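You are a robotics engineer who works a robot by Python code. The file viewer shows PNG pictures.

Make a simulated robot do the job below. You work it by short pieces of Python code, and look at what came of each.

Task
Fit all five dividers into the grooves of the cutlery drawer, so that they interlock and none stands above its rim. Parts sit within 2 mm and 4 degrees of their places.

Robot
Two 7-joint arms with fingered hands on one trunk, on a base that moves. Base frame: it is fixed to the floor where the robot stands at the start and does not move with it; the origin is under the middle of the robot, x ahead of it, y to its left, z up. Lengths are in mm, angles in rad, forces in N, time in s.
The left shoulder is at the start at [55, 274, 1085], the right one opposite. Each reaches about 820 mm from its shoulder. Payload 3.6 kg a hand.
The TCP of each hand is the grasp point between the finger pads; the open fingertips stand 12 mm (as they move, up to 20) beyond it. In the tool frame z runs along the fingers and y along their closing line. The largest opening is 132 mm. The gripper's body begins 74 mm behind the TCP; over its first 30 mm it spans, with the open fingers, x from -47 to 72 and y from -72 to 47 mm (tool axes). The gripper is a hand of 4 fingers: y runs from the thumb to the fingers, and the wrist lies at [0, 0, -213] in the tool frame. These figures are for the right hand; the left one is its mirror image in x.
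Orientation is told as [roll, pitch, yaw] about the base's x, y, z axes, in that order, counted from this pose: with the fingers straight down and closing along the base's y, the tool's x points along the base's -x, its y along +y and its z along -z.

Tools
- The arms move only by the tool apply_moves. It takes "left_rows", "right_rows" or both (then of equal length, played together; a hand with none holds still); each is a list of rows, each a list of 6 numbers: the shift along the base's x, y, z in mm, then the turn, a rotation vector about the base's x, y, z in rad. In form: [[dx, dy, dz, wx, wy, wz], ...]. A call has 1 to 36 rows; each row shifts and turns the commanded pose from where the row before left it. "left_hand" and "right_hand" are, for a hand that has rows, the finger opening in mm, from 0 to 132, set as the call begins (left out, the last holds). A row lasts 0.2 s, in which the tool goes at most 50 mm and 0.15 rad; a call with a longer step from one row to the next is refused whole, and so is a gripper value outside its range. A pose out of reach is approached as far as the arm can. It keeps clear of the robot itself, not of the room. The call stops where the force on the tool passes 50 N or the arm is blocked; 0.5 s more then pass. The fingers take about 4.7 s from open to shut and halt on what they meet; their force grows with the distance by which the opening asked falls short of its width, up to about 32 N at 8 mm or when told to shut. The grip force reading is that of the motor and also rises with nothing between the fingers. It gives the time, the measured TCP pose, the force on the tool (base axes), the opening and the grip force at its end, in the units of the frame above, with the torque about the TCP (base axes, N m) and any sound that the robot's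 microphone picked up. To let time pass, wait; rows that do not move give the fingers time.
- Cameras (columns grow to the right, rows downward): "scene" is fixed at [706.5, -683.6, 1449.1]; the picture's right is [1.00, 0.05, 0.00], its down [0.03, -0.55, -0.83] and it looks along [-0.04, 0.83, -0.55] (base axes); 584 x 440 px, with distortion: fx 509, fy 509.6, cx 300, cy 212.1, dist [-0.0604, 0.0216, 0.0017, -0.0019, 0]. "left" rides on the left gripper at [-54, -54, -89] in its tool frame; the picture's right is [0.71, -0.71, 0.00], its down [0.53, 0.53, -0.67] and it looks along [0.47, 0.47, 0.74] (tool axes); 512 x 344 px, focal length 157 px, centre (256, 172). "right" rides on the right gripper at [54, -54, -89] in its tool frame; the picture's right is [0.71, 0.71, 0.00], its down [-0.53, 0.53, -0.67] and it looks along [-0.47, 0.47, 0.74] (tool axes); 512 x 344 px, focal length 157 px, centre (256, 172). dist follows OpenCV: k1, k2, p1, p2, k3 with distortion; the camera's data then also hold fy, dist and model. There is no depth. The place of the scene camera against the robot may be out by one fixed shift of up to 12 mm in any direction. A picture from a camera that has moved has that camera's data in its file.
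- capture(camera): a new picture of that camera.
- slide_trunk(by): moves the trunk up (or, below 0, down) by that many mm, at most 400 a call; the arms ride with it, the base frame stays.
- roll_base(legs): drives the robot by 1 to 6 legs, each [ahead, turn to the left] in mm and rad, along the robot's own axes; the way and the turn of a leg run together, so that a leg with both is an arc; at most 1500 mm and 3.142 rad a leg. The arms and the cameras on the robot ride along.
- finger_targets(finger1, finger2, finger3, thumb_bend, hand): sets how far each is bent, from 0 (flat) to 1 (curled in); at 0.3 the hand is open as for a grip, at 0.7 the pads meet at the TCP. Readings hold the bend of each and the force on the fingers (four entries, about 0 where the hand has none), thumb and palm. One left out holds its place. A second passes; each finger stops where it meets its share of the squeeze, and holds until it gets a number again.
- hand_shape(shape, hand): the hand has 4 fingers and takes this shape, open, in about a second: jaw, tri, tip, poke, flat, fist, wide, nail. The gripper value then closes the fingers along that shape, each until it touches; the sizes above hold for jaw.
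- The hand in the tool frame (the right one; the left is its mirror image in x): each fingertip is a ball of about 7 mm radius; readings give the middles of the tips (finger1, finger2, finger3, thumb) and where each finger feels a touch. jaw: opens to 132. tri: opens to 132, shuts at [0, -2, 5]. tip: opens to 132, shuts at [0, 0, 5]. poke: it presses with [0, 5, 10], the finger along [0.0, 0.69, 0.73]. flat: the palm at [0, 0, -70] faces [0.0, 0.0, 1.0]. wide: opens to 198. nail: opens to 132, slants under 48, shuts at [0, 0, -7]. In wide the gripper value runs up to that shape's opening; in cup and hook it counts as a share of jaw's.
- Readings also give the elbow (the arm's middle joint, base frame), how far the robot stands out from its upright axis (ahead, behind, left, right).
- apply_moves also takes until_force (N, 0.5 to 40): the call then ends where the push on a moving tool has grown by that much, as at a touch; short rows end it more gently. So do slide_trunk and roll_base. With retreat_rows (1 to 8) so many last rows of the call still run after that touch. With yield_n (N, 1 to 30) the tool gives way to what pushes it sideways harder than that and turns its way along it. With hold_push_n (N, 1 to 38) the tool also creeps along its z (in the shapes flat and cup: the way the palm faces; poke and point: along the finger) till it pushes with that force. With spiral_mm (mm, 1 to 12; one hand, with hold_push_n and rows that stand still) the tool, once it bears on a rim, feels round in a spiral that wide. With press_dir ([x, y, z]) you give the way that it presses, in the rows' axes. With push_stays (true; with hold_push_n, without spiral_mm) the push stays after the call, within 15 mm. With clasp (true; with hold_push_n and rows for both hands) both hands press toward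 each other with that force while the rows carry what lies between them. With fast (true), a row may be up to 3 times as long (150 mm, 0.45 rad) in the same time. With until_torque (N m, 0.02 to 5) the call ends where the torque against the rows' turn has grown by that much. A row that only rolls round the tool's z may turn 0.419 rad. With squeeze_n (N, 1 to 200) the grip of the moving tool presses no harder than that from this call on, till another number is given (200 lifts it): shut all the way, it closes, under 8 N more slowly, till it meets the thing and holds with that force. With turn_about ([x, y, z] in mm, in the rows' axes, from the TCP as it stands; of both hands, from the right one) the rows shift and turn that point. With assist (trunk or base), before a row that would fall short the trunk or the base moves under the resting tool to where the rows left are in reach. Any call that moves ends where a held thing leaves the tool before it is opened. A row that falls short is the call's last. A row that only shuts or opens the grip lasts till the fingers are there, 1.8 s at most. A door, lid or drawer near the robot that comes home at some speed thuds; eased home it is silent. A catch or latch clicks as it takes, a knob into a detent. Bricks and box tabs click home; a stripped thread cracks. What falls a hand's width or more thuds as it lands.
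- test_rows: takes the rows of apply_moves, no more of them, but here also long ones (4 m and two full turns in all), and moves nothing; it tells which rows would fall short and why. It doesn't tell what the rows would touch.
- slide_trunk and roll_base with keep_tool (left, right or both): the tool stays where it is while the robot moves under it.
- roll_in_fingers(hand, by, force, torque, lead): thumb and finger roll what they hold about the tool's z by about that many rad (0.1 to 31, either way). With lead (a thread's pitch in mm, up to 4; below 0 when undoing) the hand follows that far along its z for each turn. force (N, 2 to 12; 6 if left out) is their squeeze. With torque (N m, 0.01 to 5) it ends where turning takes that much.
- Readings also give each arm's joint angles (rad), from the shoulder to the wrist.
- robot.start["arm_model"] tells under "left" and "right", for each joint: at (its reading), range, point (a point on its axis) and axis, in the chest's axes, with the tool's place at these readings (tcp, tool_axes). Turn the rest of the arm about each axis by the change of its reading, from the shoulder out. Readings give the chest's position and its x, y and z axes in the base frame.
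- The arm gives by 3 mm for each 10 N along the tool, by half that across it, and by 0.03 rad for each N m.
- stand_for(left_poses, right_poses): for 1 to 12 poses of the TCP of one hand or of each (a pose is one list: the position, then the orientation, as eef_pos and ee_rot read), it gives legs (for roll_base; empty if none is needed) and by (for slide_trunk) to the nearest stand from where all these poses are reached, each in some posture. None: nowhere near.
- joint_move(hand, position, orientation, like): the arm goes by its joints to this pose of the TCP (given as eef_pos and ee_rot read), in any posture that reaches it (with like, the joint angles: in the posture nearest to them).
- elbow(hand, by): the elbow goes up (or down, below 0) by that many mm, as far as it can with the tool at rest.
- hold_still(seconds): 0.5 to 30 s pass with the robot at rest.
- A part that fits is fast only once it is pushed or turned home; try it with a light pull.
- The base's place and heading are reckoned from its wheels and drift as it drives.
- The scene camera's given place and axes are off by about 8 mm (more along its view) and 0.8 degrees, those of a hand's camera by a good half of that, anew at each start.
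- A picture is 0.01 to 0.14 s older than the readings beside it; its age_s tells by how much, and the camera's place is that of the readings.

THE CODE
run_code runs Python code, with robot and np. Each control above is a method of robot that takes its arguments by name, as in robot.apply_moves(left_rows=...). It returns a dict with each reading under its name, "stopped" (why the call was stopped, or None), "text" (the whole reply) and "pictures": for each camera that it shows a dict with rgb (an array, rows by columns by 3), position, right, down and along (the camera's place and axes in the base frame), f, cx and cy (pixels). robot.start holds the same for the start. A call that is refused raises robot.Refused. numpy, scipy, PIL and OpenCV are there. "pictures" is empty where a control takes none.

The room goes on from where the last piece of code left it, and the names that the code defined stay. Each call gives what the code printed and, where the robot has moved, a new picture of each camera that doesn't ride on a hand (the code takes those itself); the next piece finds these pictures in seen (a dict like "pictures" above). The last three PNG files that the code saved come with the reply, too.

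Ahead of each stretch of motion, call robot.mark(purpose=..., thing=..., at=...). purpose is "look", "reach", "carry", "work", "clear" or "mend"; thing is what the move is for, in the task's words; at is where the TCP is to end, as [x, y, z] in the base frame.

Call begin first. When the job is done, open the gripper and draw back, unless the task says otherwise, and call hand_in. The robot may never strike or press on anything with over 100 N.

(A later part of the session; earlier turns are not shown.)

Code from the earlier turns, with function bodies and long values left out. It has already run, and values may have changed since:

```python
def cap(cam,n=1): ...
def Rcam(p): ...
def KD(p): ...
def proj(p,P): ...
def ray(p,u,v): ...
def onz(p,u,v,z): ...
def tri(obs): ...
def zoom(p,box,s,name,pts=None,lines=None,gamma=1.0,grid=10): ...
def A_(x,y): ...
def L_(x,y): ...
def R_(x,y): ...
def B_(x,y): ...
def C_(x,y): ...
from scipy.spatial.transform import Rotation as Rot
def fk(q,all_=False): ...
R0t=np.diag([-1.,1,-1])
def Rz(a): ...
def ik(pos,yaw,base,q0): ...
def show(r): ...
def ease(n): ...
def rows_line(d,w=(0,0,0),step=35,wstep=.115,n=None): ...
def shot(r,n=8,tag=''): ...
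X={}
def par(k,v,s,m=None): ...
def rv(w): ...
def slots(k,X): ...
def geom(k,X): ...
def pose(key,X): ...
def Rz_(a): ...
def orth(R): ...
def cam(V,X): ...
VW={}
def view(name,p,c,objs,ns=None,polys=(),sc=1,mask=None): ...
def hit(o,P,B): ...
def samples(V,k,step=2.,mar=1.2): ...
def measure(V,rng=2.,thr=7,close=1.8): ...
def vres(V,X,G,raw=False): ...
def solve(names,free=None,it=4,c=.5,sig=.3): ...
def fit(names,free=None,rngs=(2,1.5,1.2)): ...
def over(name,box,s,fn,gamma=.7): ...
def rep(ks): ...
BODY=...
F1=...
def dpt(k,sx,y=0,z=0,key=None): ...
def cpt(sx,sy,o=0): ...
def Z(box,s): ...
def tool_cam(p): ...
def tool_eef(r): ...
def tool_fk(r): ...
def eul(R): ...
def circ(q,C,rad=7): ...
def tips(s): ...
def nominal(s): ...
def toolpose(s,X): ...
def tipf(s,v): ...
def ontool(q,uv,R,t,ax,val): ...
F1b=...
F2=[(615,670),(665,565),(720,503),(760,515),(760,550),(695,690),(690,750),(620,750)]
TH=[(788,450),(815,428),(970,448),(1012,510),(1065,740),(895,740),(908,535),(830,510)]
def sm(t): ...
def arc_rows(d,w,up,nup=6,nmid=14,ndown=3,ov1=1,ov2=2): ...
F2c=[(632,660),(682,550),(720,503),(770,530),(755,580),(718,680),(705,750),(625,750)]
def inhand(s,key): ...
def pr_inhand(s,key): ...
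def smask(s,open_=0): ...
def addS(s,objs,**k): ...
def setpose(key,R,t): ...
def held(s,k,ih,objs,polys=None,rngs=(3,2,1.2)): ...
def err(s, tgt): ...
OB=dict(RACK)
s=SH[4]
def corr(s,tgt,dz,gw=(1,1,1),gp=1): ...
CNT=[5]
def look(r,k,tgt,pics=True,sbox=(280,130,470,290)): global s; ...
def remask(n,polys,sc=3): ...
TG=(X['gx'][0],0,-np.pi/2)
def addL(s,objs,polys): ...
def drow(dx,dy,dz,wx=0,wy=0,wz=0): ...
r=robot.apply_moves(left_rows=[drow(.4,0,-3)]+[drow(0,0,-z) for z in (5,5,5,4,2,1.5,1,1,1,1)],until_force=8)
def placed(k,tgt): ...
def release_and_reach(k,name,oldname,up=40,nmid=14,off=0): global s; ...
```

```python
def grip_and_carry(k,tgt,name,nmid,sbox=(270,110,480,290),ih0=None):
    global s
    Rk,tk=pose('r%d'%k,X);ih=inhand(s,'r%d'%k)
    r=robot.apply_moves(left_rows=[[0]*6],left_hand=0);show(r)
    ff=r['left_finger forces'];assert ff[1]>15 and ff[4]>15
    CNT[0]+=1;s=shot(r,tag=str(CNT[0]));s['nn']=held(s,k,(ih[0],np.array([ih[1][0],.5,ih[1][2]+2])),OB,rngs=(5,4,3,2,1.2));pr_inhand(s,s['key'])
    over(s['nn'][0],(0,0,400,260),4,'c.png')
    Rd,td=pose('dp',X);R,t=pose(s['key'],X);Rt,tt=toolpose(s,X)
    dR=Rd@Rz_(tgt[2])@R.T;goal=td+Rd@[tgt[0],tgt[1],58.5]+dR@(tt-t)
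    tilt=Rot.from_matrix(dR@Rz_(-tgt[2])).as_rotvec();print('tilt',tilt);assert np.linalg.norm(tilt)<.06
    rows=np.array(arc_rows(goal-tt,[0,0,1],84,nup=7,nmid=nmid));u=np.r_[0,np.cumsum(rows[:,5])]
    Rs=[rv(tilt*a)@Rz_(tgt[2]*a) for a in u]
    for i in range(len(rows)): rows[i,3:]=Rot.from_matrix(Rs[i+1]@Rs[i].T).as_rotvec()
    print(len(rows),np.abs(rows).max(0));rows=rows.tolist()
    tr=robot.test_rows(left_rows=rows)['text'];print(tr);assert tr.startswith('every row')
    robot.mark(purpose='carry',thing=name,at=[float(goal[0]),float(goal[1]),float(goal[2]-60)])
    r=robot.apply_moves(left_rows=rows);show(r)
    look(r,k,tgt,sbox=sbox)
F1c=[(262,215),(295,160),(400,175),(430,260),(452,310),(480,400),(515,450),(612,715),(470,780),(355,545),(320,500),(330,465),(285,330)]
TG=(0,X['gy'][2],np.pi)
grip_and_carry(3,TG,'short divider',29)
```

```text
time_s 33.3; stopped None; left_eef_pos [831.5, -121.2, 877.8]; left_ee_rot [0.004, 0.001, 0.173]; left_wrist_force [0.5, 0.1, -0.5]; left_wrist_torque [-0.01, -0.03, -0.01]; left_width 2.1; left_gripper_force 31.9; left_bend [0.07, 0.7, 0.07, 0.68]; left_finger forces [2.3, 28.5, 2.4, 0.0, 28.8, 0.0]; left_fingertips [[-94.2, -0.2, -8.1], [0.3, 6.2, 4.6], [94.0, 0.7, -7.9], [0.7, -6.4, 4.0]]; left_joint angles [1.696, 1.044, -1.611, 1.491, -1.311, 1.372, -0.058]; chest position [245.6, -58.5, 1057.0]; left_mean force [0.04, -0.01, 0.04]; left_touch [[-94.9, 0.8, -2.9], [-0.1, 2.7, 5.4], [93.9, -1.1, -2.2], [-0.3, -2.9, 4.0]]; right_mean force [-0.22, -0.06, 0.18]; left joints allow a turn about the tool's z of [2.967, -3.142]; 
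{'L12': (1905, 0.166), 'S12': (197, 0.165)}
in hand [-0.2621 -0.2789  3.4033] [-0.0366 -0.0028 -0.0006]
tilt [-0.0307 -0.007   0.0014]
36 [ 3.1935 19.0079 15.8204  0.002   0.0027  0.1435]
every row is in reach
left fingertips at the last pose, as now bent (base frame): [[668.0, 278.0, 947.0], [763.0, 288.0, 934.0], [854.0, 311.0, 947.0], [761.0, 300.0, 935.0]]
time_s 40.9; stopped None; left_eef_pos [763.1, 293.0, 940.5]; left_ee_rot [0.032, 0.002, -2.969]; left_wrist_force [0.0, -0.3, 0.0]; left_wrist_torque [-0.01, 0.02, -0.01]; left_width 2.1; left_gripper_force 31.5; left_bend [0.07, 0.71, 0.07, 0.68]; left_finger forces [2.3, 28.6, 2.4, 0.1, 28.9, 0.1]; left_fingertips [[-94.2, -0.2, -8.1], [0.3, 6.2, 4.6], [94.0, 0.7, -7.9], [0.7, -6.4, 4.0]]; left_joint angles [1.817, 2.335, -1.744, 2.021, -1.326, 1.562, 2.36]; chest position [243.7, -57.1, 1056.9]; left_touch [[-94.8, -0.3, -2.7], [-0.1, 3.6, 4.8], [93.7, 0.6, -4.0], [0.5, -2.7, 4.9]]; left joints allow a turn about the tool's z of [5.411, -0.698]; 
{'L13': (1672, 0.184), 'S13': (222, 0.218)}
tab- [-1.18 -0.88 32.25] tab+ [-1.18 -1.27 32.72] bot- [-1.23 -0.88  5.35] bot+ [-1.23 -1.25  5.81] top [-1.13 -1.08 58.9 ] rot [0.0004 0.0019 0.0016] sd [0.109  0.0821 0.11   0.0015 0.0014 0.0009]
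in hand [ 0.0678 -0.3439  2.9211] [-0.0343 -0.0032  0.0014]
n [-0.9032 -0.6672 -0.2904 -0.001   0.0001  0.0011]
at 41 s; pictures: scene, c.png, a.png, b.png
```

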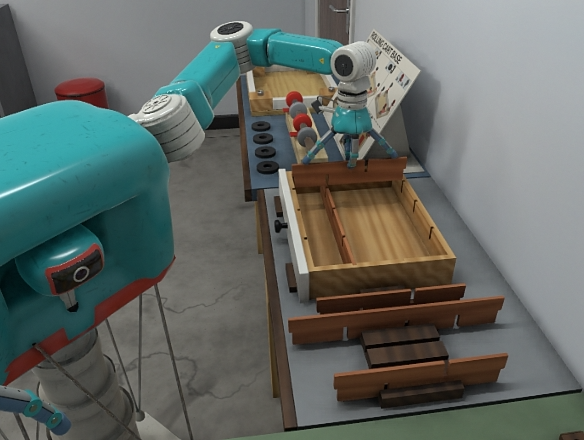

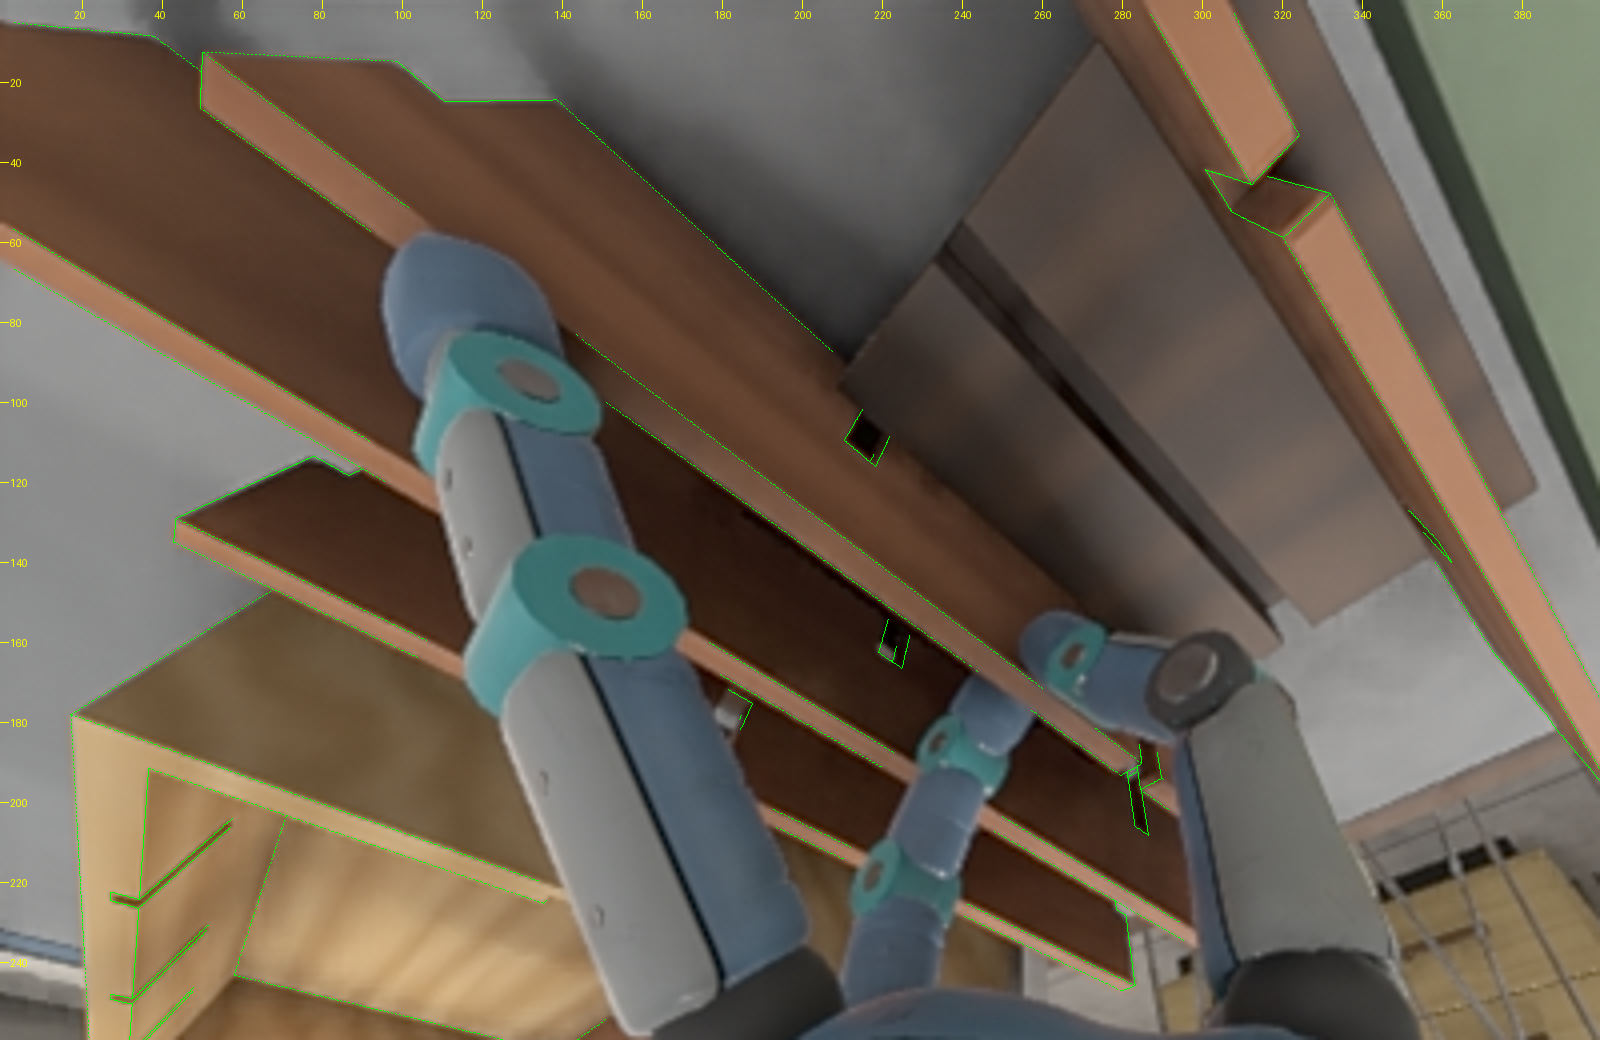

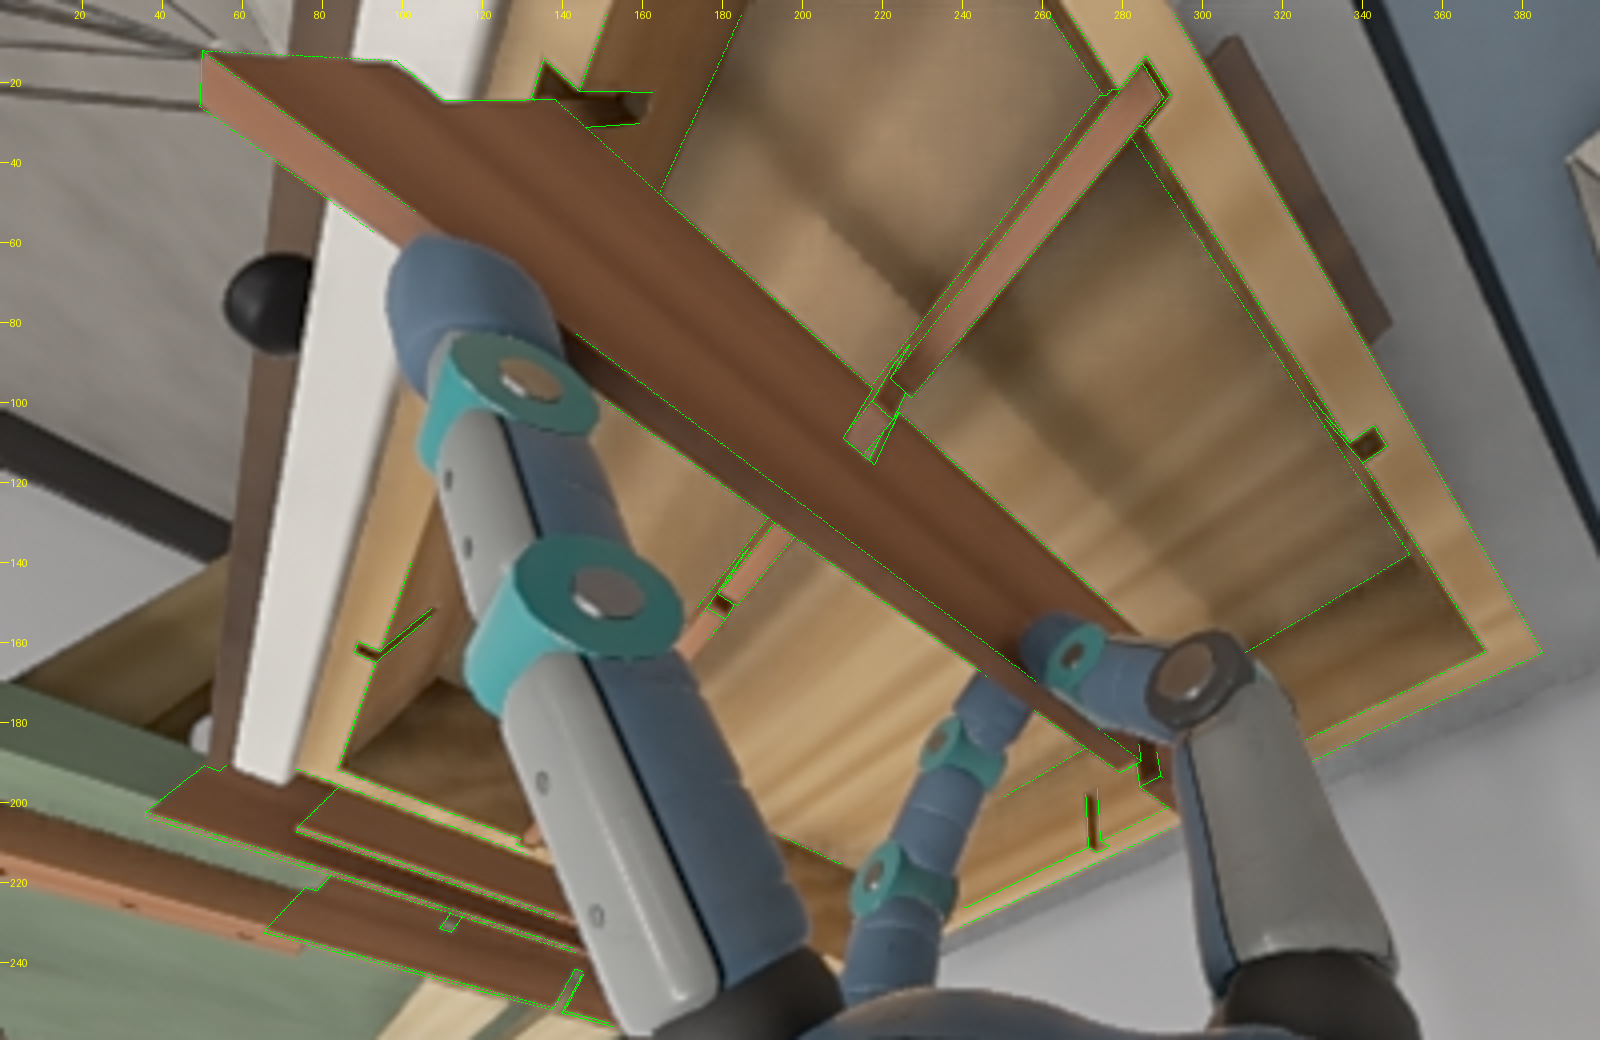

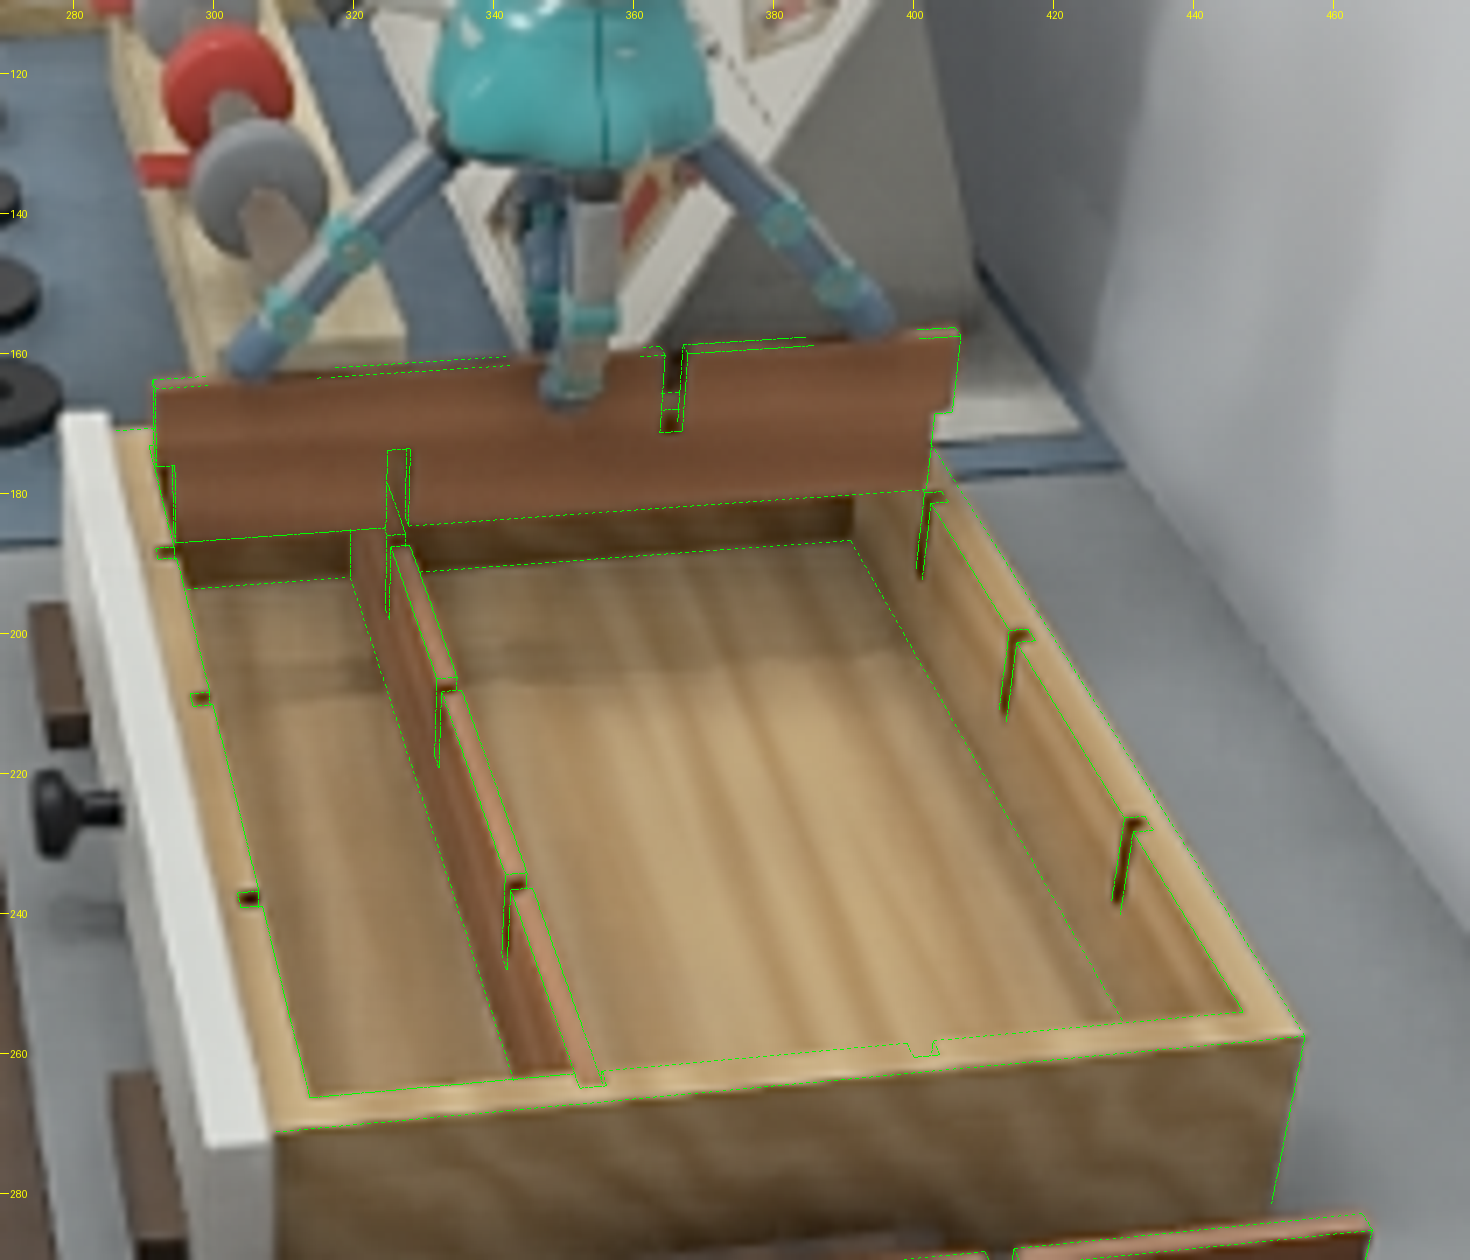

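```python
THc2=[(760,478),(785,455),(915,468),(972,515),(1010,625),(1045,718),(1045,735),(895,740),(874,560),(805,535)]
THc=THc2
remask('L13',[BODY,F1c,F1b,F2c,THc]);VW['S13']['skip']=[]
N=['S0','L1','L2','L3','L5','S5','L7','S7','L13','S13']
print(fit(N,rngs=(1.5,1.2)));rep(['dp','dd','vd','gx','gy','mS','mL','iS','iL','p4']);TG=(0,X['gy'][2],np.pi);err(s,TG);pr_inhand(s,s['key'])
over('L13',(90,0,310,140),7,'a.png')
```

```text
{'S0': (2155, 0.125), 'L1': (907, 0.155), 'L2': (1664, 0.146), 'L3': (1971, 0.166), 'L5': (1258, 0.117), 'S5': (119, 0.089), 'L7': (1217, 0.106), 'S7': (98, 0.1), 'L13': (1631, 0.17), 'S13': (1860, 0.131)}
dp [779.1738 196.7053 884.6691   0.1721] +- [0.3609 0.332  0.4971 0.0015]
dd [120.0011 169.9229  11.8538  55.1673   6.8615   5.767   28.0052] +- [0.1724 0.2469 0.0383 0.1108 0.0497 0.0367 2.    ]
vd [  5.948   53.3339 124.6431 174.6392   5.5643  26.3652   7.1153  26.918   26.1569] +- [0.0222 0.1375 0.1803 0.255  0.0566 0.1026 0.0351 0.109  0.1239]
gx [-50.0837  34.8903] +- [0.1036 0.0663]
gy [-85.0141  14.937   99.872 ] +- [0.1341 0.0764 0.1562]
mS [-7.0426  8.5243 13.3647  0.0142  0.0017  0.0106] +- [1.108  0.5034 1.8539 0.0017 0.0018 0.0009]
mL [-0.537  -2.3107 -9.5059  0.0014 -0.0071 -0.0033] +- [0.3099 0.3117 0.5957 0.0009 0.0011 0.0012]
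iS [0.0013 0.5768 0.7825] +- [0.0016 0.6837 0.8659]
iL [-0.0036 -0.3469 -0.8036] +- [0.0009 0.0798 0.1414]
p4 [-50.2036   0.2309  -2.5497   0.0027  -0.0007  -1.5707] +- [0.1141 0.0996 0.2747 0.0028 0.0024 0.0007]
tab- [-1.22 -0.84 32.3 ] tab+ [-1.22 -1.19 32.64] bot- [-1.25 -0.84  5.34] bot+ [-1.25 -1.19  5.67] top [-1.18 -1.02 58.84] rot [-0.      0.0014  0.0015] sd [0.4826 0.4227 0.5177 0.0019 0.0016 0.0018]
in hand [ 0.1038 -0.0307  2.6848] [-0.0337 -0.0029  0.0004]
at 41 s; pictures: a.png
```

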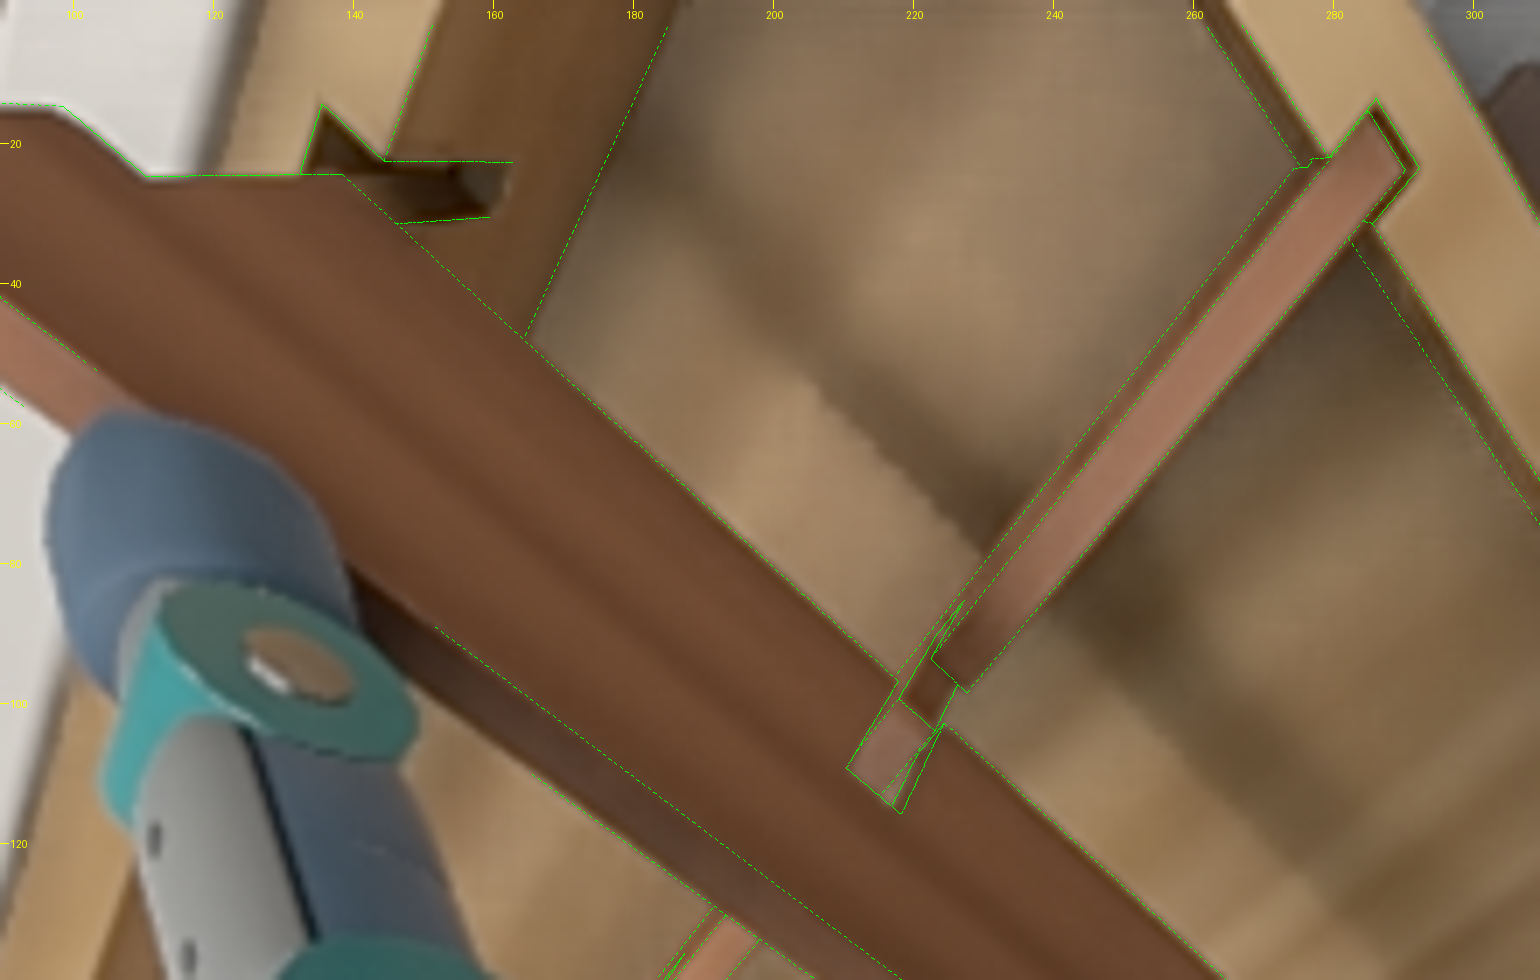

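```python
d,W=corr(s,TG,-1.,gw=(0,0,1))
r=robot.apply_moves(left_rows=[list(np.r_[d,W])]+[drow(0,0,-z) for z in (2,2,2,3,5,5,5,3,2)],until_force=3.5);show(r)
look(r,3,TG,pics=False)
```

```text
tab- [-1.22 -0.84 32.3 ] tab+ [-1.22 -1.19 32.64] bot- [-1.25 -0.84  5.34] bot+ [-1.25 -1.19  5.67] top [-1.18 -1.02 58.84] rot [-0.      0.0014  0.0015] sd [0.4826 0.4227 0.5177 0.0019 0.0016 0.0018]
corr [ 1.0233  1.2096 -1.    ] [ 0.      0.     -0.0015]
time_s 43.4; stopped None; left_eef_pos [762.7, 293.2, 908.5]; left_ee_rot [0.032, 0.004, -2.971]; left_wrist_force [-0.3, 0.4, 0.2]; left_wrist_torque [-0.03, 0.0, -0.03]; left_width 2.1; left_gripper_force 31.9; left_bend [0.07, 0.71, 0.08, 0.68]; left_finger forces [2.3, 28.6, 2.4, 0.0, 28.9, 0.1]; left_fingertips [[-94.2, -0.2, -8.1], [0.3, 6.2, 4.6], [94.0, 0.7, -7.9], [0.7, -6.4, 4.0]]; left_joint angles [1.815, 2.33, -1.843, 2.035, -1.37, 1.47, 2.356]; chest position [243.6, -57.0, 1057.1]; left_touch [[-94.9, -0.7, -3.2], [-0.1, 2.7, 4.9], [93.5, -0.4, -3.1], [0.3, -3.8, 3.8]]; left joints allow a turn about the tool's z of [5.236, -0.698]; 
{'L14': (1935, 0.154), 'S14': (178, 0.251)}
tab- [ 0.69 -0.59  2.3 ] tab+ [ 0.69 -0.18  2.69] bot- [  0.64  -0.59 -24.67] bot+ [  0.65  -0.19 -24.28] top [ 0.73 -0.38 28.86] rot [-0.0003  0.0016 -0.0017] sd [0.1088 0.0789 0.1281 0.0015 0.0017 0.001 ]
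in hand [-0.0308 -0.0039  2.5178] [-0.0332 -0.0043 -0.0009]
n [ 0.6239  0.6631  0.9824 -0.001  -0.0006  0.0008]
at 43 s; pictures: scene
```

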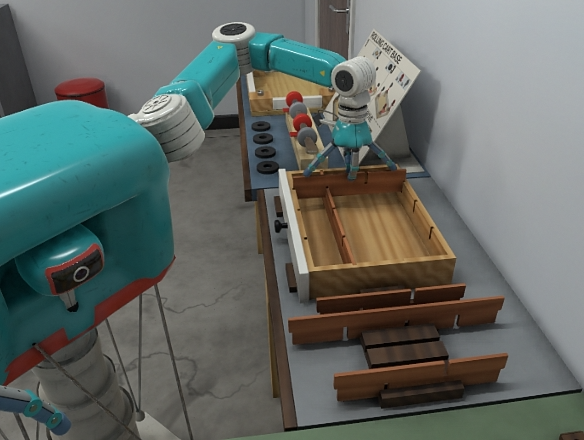

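```python
r=robot.apply_moves(left_rows=[drow(-.5,.5,-.7,0,0,.001)]+[drow(0,0,-z) for z in (1,1,1,1.5,1.5)],until_force=3.5);show(r)
look(r,3,TG,pics=False)
```

```text
time_s 45.2; stopped None; left_eef_pos [761.9, 295.4, 903.1]; left_ee_rot [0.032, 0.004, -2.971]; left_wrist_force [-0.5, 0.0, -1.0]; left_wrist_torque [0.03, 0.0, 0.02]; left_width 2.1; left_gripper_force 32.1; left_bend [0.07, 0.71, 0.08, 0.68]; left_finger forces [2.2, 28.6, 2.4, 0.0, 28.8, 0.0]; left_fingertips [[-94.2, -0.2, -8.1], [0.3, 6.2, 4.6], [94.0, 0.7, -7.9], [0.7, -6.4, 4.0]]; left_joint angles [1.806, 2.33, -1.859, 2.039, -1.377, 1.445, 2.354]; chest position [243.6, -57.0, 1057.1]; left_touch [[-95.8, -0.1, -3.2], [-0.6, 3.4, 4.8], [94.4, -0.5, -2.6], [-0.3, -4.1, 3.8]]; left joints allow a turn about the tool's z of [5.236, -0.524]; 
{'L15': (1993, 0.177), 'S15': (168, 0.215)}
tab- [-0.06  0.19 -4.57] tab+ [-0.06  0.29 -4.2 ] bot- [ -0.1    0.15 -31.53] bot+ [ -0.1    0.24 -31.18] top [-0.02  0.28 21.98] rot [-0.0016  0.0015 -0.0004] sd [0.1185 0.083  0.1291 0.0015 0.0018 0.0011]
in hand [-0.0337 -0.0617  2.5746] [-0.032  -0.0041 -0.0002]
n [-0.206  -0.1414  0.5272 -0.0007  0.0003  0.0015]
at 45 s; pictures: scene
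```

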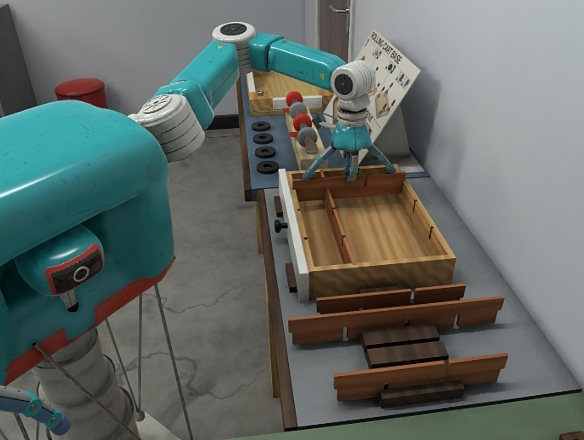

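```python
def seat(k,tgt,name,dx=0,dy=0,**kw):
    R,t=toolpose(s,X);top=X[s['key']][2]-X['dp'][2];D=top+1.8-4
    robot.mark(purpose='work',thing=name,at=[float(t[0]),float(t[1]),float(t[2]-top-1.8)])
    n=int(np.ceil(D/5))
    r=robot.apply_moves(left_rows=[drow(dx,dy,-D/n)]+[drow(0,0,-D/n)]*(n-1)+[drow(0,0,-z) for z in (2,1.5,1,1,1,1,1)],until_force=8);show(r)
    look(r,k,tgt,**kw)
seat(3,TG,'short divider')
```

```text
time_s 48.1; stopped stopped in row 11 (left hand): the force on the tool changed by as much as was asked; the commanded pose now lies on the row's line, as far along as the tool got; left_eef_pos [762.4, 295.1, 879.3]; left_ee_rot [0.032, 0.002, -2.971]; left_wrist_force [1.0, -0.2, 1.0]; left_wrist_torque [0.01, 0.04, 0.03]; left_width 1.9; left_gripper_force 32.1; left_bend [0.07, 0.71, 0.08, 0.68]; left_finger forces [3.0, 29.5, 2.4, 0.0, 29.1, 0.1]; left_fingertips [[-94.2, -0.2, -8.1], [0.3, 6.2, 4.6], [94.0, 0.7, -7.9], [0.7, -6.4, 4.0]]; left_joint angles [1.768, 2.314, -1.915, 2.046, -1.4, 1.354, 2.354]; chest position [243.5, -57.1, 1057.0]; left_touch [[-94.2, 0.2, -3.4], [-0.1, 2.9, 5.2], [94.4, 0.0, -3.0], [0.2, -2.9, 4.3]]; left joints allow a turn about the tool's z of [5.236, -0.524]; stopped in row 11 (left hand) the force on the tool changed by as much as was asked; the commanded pose now lies on the row's line, as far along as the tool got; 
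{'L16': (2259, 0.196), 'S16': (149, 0.191)}
tab- [  0.06  -0.27 -28.64] tab+ [  0.06  -0.09 -27.92] bot- [ -0.02  -0.31 -55.6 ] bot+ [ -0.02  -0.14 -54.89] top [ 0.14 -0.13 -1.91] rot [-0.0018  0.003  -0.0007] sd [0.0954 0.0819 0.1068 0.0033 0.0014 0.001 ]
in hand [-0.1144 -0.2281  2.7622] [-0.0316 -0.0059 -0.0005]
n [-0.15   -0.7221 -0.2105 -0.0002 -0.0006  0.0017]
at 48 s; pictures: scene, a.png, b.png
```

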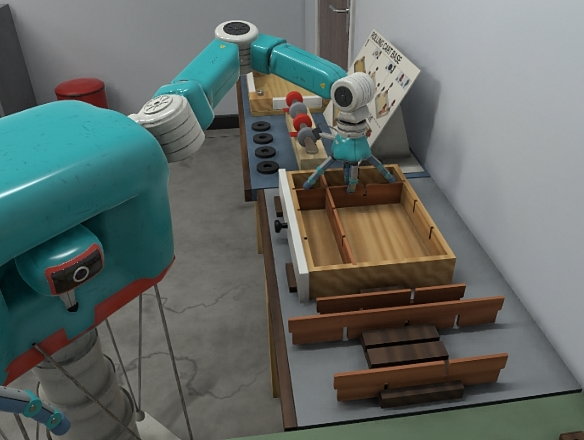

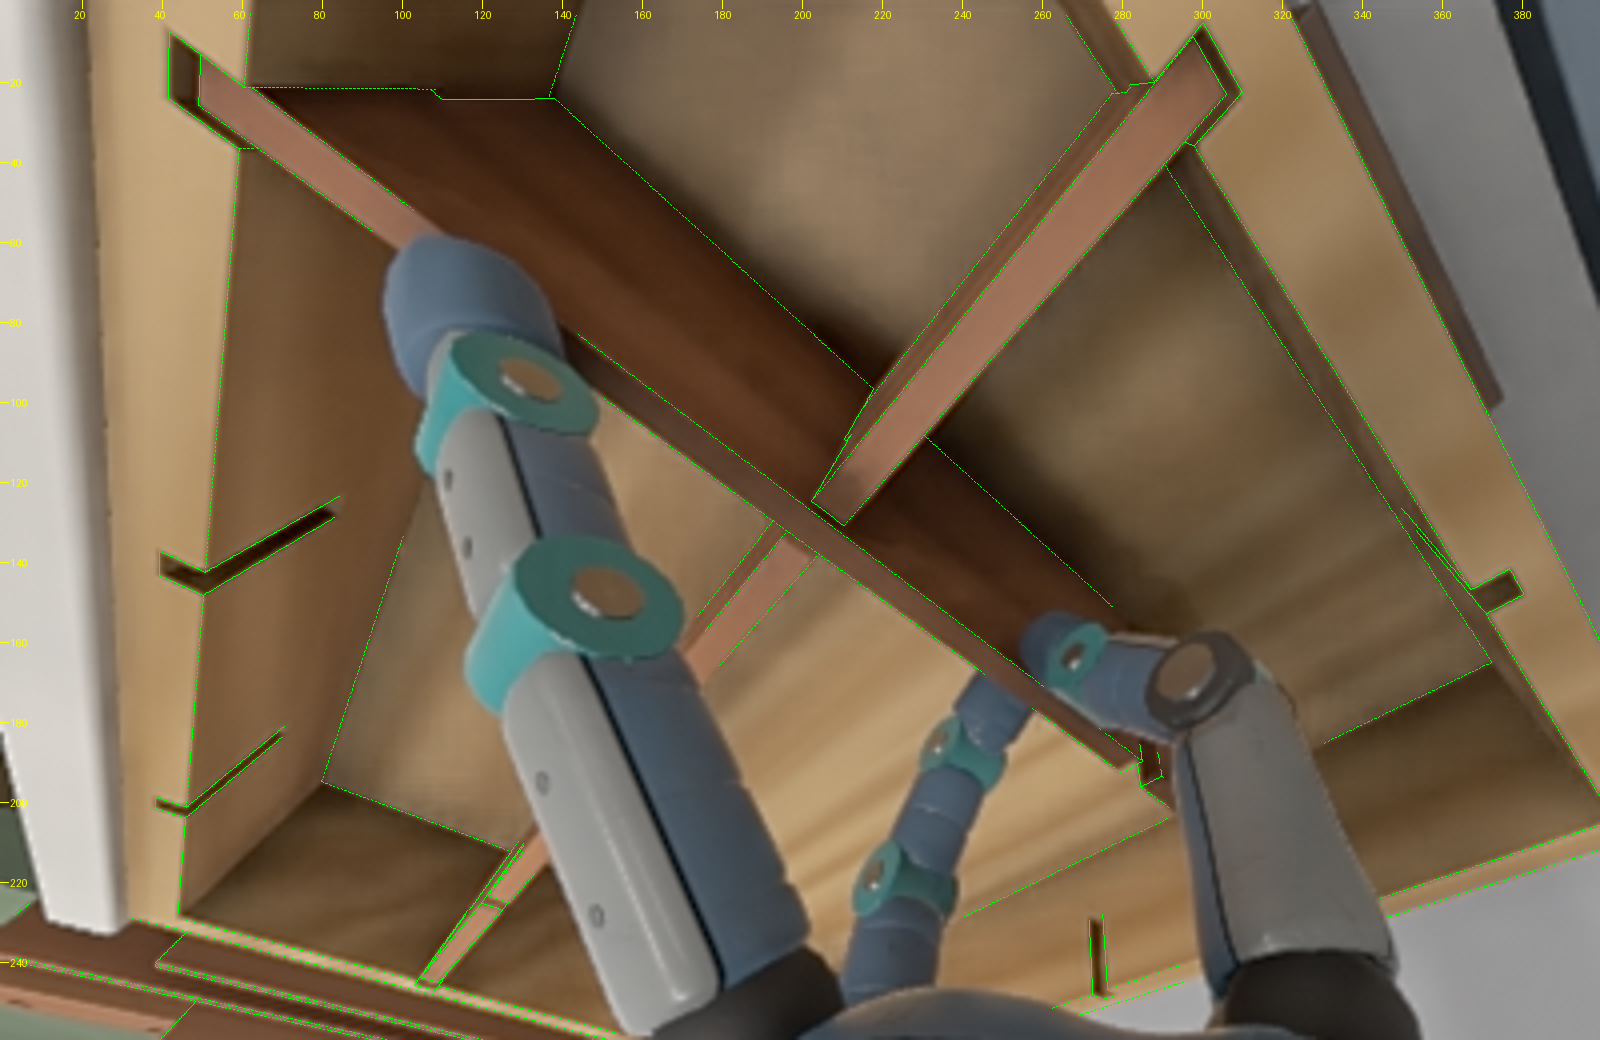

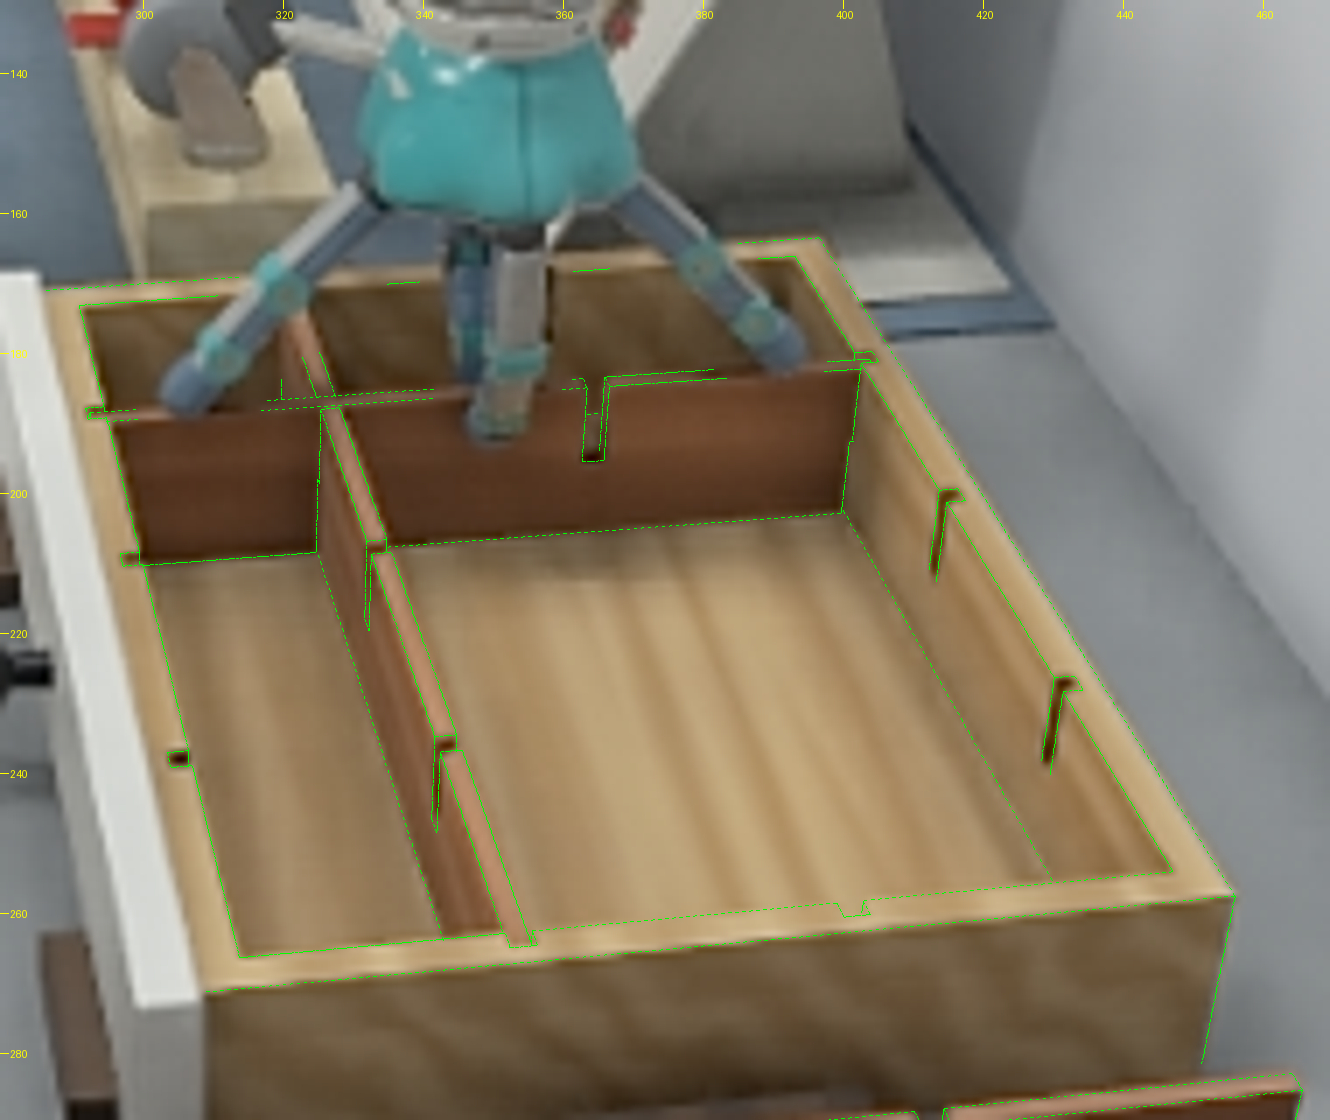

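```python
placed(3,TG)
release_and_reach(1,'second short divider','short divider',nmid=29)
```

```text
every row is in reach
left fingertips at the last pose, as now bent (base frame): [[912.0, -31.0, 886.0], [817.0, -41.0, 873.0], [726.0, -63.0, 886.0], [819.0, -53.0, 874.0]] [ 0.0135 -0.0511 -3.1429] [ 2.5711 15.632  12.      0.0006  0.0023  0.1436] 34
time_s 50.2; stopped None; left_eef_pos [762.1, 295.6, 879.2]; left_ee_rot [0.034, 0.003, -2.97]; left_wrist_force [-0.7, -0.3, 1.8]; left_wrist_torque [0.01, -0.02, -0.01]; left_width 18.8; left_gripper_force 0.0; left_bend [0.04, 0.64, 0.05, 0.65]; left_finger forces [1.1, 0.1, 1.0, 0.1, 0.0, 0.0]; left_fingertips [[-96.6, -0.5, -9.6], [0.4, 16.8, 4.2], [95.8, 0.0, -8.7], [0.1, -16.5, 6.0]]; left_joint angles [1.768, 2.313, -1.916, 2.046, -1.4, 1.351, 2.354]; chest position [243.4, -57.2, 1057.1]; left_mean force [0.32, -0.12, 1.42]; left_touch [[-96.6, -0.1, -3.4], None, [95.6, -0.2, -3.7], None]; right_mean force [0.08, 0.01, 0.04]; left joints allow a turn about the tool's z of [5.236, -0.524]; 
time_s 58.4; stopped None; left_eef_pos [818.4, -47.3, 877.8]; left_ee_rot [0.003, 0.001, 0.172]; left_wrist_force [0.0, 0.7, -0.2]; left_wrist_torque [0.0, -0.01, 0.01]; left_width 18.8; left_gripper_force 0.0; left_bend [0.06, 0.64, 0.06, 0.65]; left_finger forces [0.6, 0.1, 0.5, 0.0, 0.1, 0.1]; left_fingertips [[-95.0, -0.3, -8.0], [0.4, 16.8, 4.2], [95.2, -0.3, -8.2], [0.1, -16.5, 6.0]]; left_joint angles [1.735, 1.279, -1.709, 1.744, -1.309, 1.299, -0.059]; chest position [243.8, -57.3, 1057.1]; left_touch [[-95.4, 0.1, -2.4], None, [94.0, 0.2, -2.4], None]; left joints allow a turn about the tool's z of [2.967, -3.142]; 
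{'L17': (1759, 0.185)}
in hand [ 0.6707 -0.0777  1.3963] [ 0.0148 -0.0001 -0.0019]
at 58 s; pictures: scene, a.png
```

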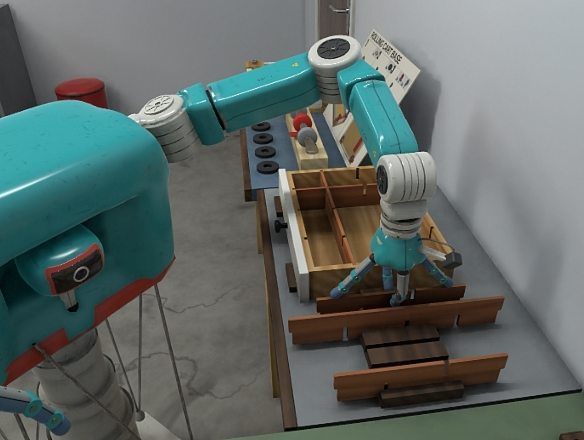

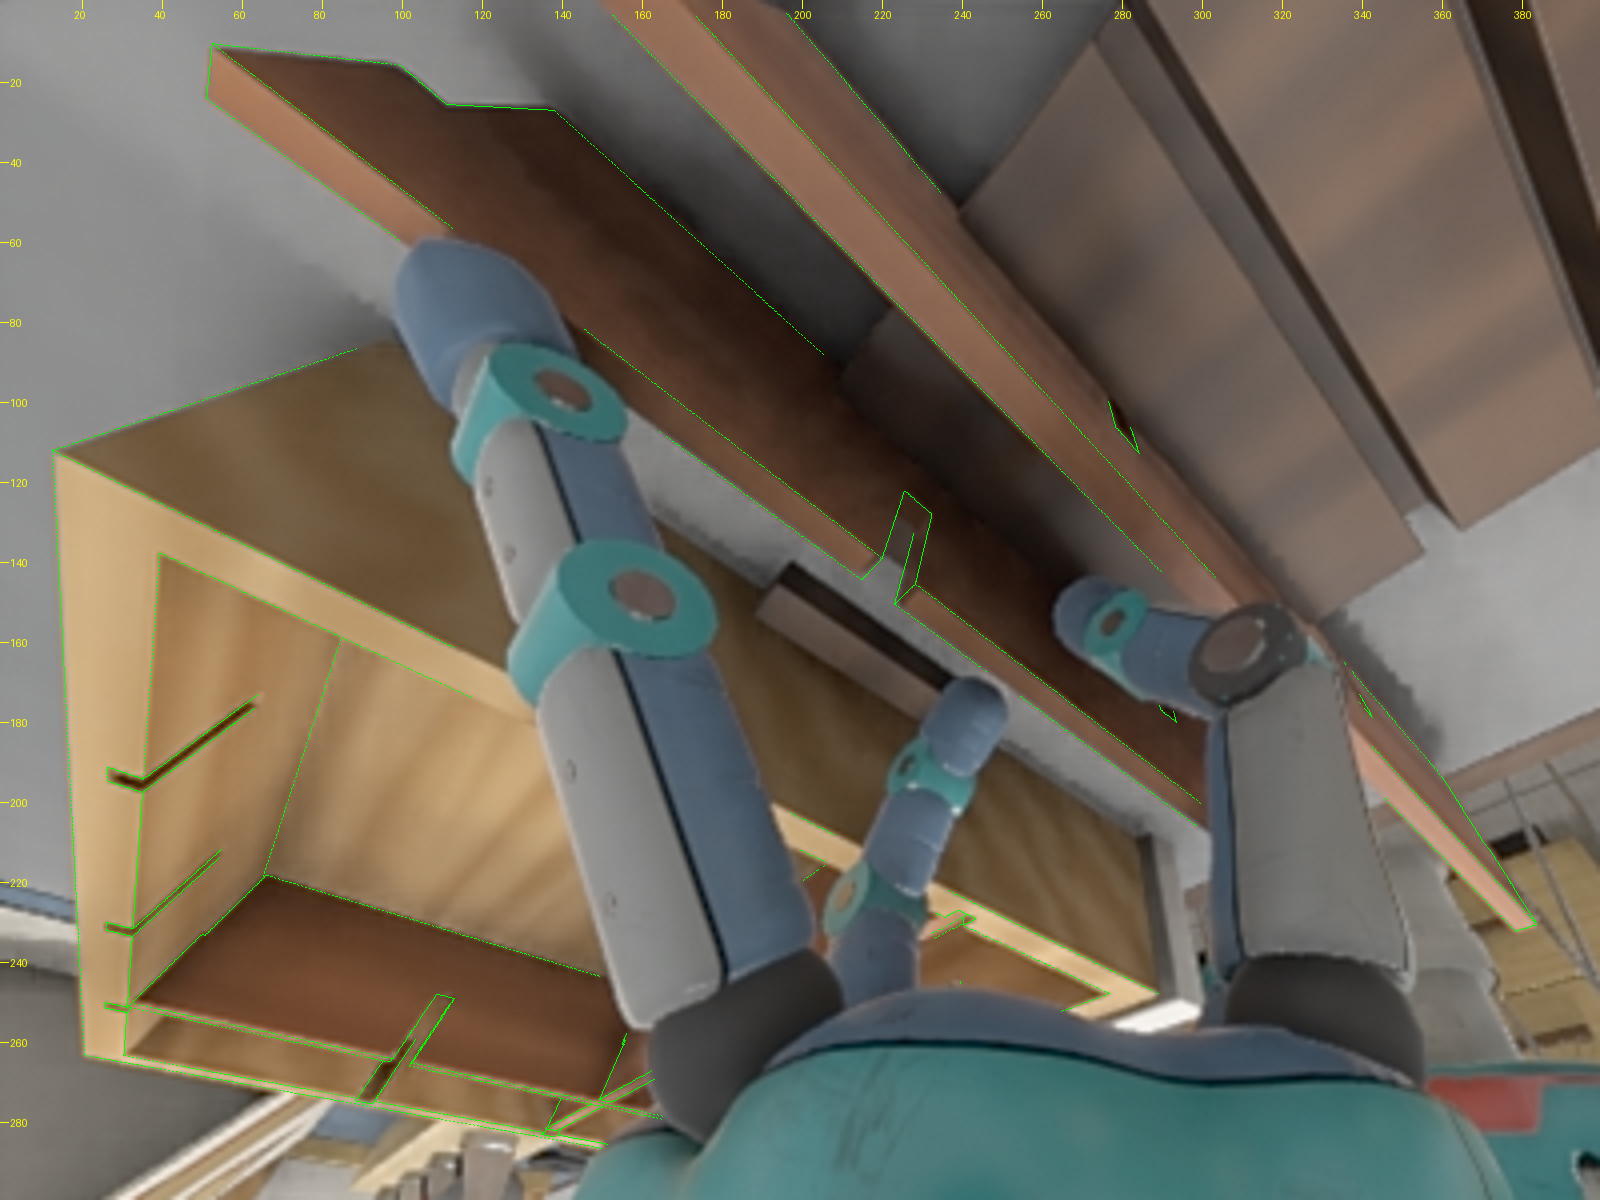

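```python
F1c=[(262,215),(295,160),(400,175),(440,260),(478,310),(498,400),(540,450),(612,715),(470,780),(355,545),(320,500),(330,465),(285,330)]
TG=(0,X['gy'][1],0)
grip_and_carry(1,TG,'second short divider',11)
```

```text
time_s 59.5; stopped None; left_eef_pos [818.6, -47.1, 877.6]; left_ee_rot [0.003, 0.001, 0.172]; left_wrist_force [0.4, 0.2, 0.0]; left_wrist_torque [-0.03, 0.02, -0.03]; left_width 0.0; left_gripper_force 32.7; left_bend [0.07, 0.7, 0.07, 0.7]; left_finger forces [2.1, 21.2, 2.0, 0.0, 21.3, 0.1]; left_fingertips [[-94.3, -0.4, -8.1], [1.0, 7.7, 4.8], [94.0, -0.5, -6.8], [-0.6, -5.9, 5.0]]; left_joint angles [1.735, 1.281, -1.709, 1.744, -1.309, 1.299, -0.059]; chest position [243.9, -57.3, 1057.1]; left_mean force [0.13, 0.08, 0.75]; left_touch [[-94.3, 0.4, -2.3], [-0.8, 4.0, 5.3], [94.5, 0.3, -1.5], [0.2, -2.0, 5.7]]; right_mean force [-0.07, 0.19, 0.25]; left joints allow a turn about the tool's z of [2.967, -3.142]; 
{'L18': (1807, 0.176), 'S18': (147, 0.188)}
in hand [0.67   0.2906 2.2546] [-0.0244  0.0034  0.0027]
tilt [ 0.0235  0.001  -0.0033]
18 [ 5.0461 30.9952 15.8204  0.0028  0.0001  0.0004]
every row is in reach
left fingertips at the last pose, as now bent (base frame): [[869.0, 226.0, 948.0], [775.0, 218.0, 935.0], [684.0, 195.0, 947.0], [777.0, 205.0, 935.0]]
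time_s 63.5; stopped None; left_eef_pos [776.3, 211.9, 938.9]; left_ee_rot [0.02, -0.005, 0.172]; left_wrist_force [0.5, 0.9, 0.2]; left_wrist_torque [0.01, -0.03, 0.02]; left_width 0.0; left_gripper_force 31.7; left_bend [0.08, 0.7, 0.08, 0.7]; left_finger forces [3.2, 28.6, 3.2, 0.0, 28.8, 0.0]; left_fingertips [[-94.7, -0.1, -7.0], [1.0, 7.7, 4.8], [94.0, -0.5, -6.8], [-0.4, -4.5, 4.8]]; left_joint angles [1.859, 2.096, -1.761, 2.075, -1.33, 1.541, -0.497]; chest position [244.4, -58.3, 1058.1]; left_touch [[-94.3, 0.4, -3.3], [-0.1, 3.5, 4.9], [93.5, -0.5, -2.0], [0.0, -1.9, 5.6]]; left joints allow a turn about the tool's z of [2.443, -3.491]; 
{'L19': (1342, 0.162), 'S19': (215, 0.204)}
tab- [ 0.19  0.56 30.68] tab+ [ 0.19  0.43 31.95] bot- [0.34 0.59 3.72] bot+ [0.33 0.46 4.97] top [ 0.06  0.46 57.68] rot [ 0.0012 -0.0052 -0.0005] sd [0.0827 0.1315 0.149  0.0016 0.0015 0.0012]
in hand [0.4927 0.9546 1.9344] [-0.0193 -0.0019 -0.0008]
n [ 0.9185 -0.1663  0.5664  0.0002  0.0018  0.0002]
at 64 s; pictures: scene, c.png, a.png, b.png
```

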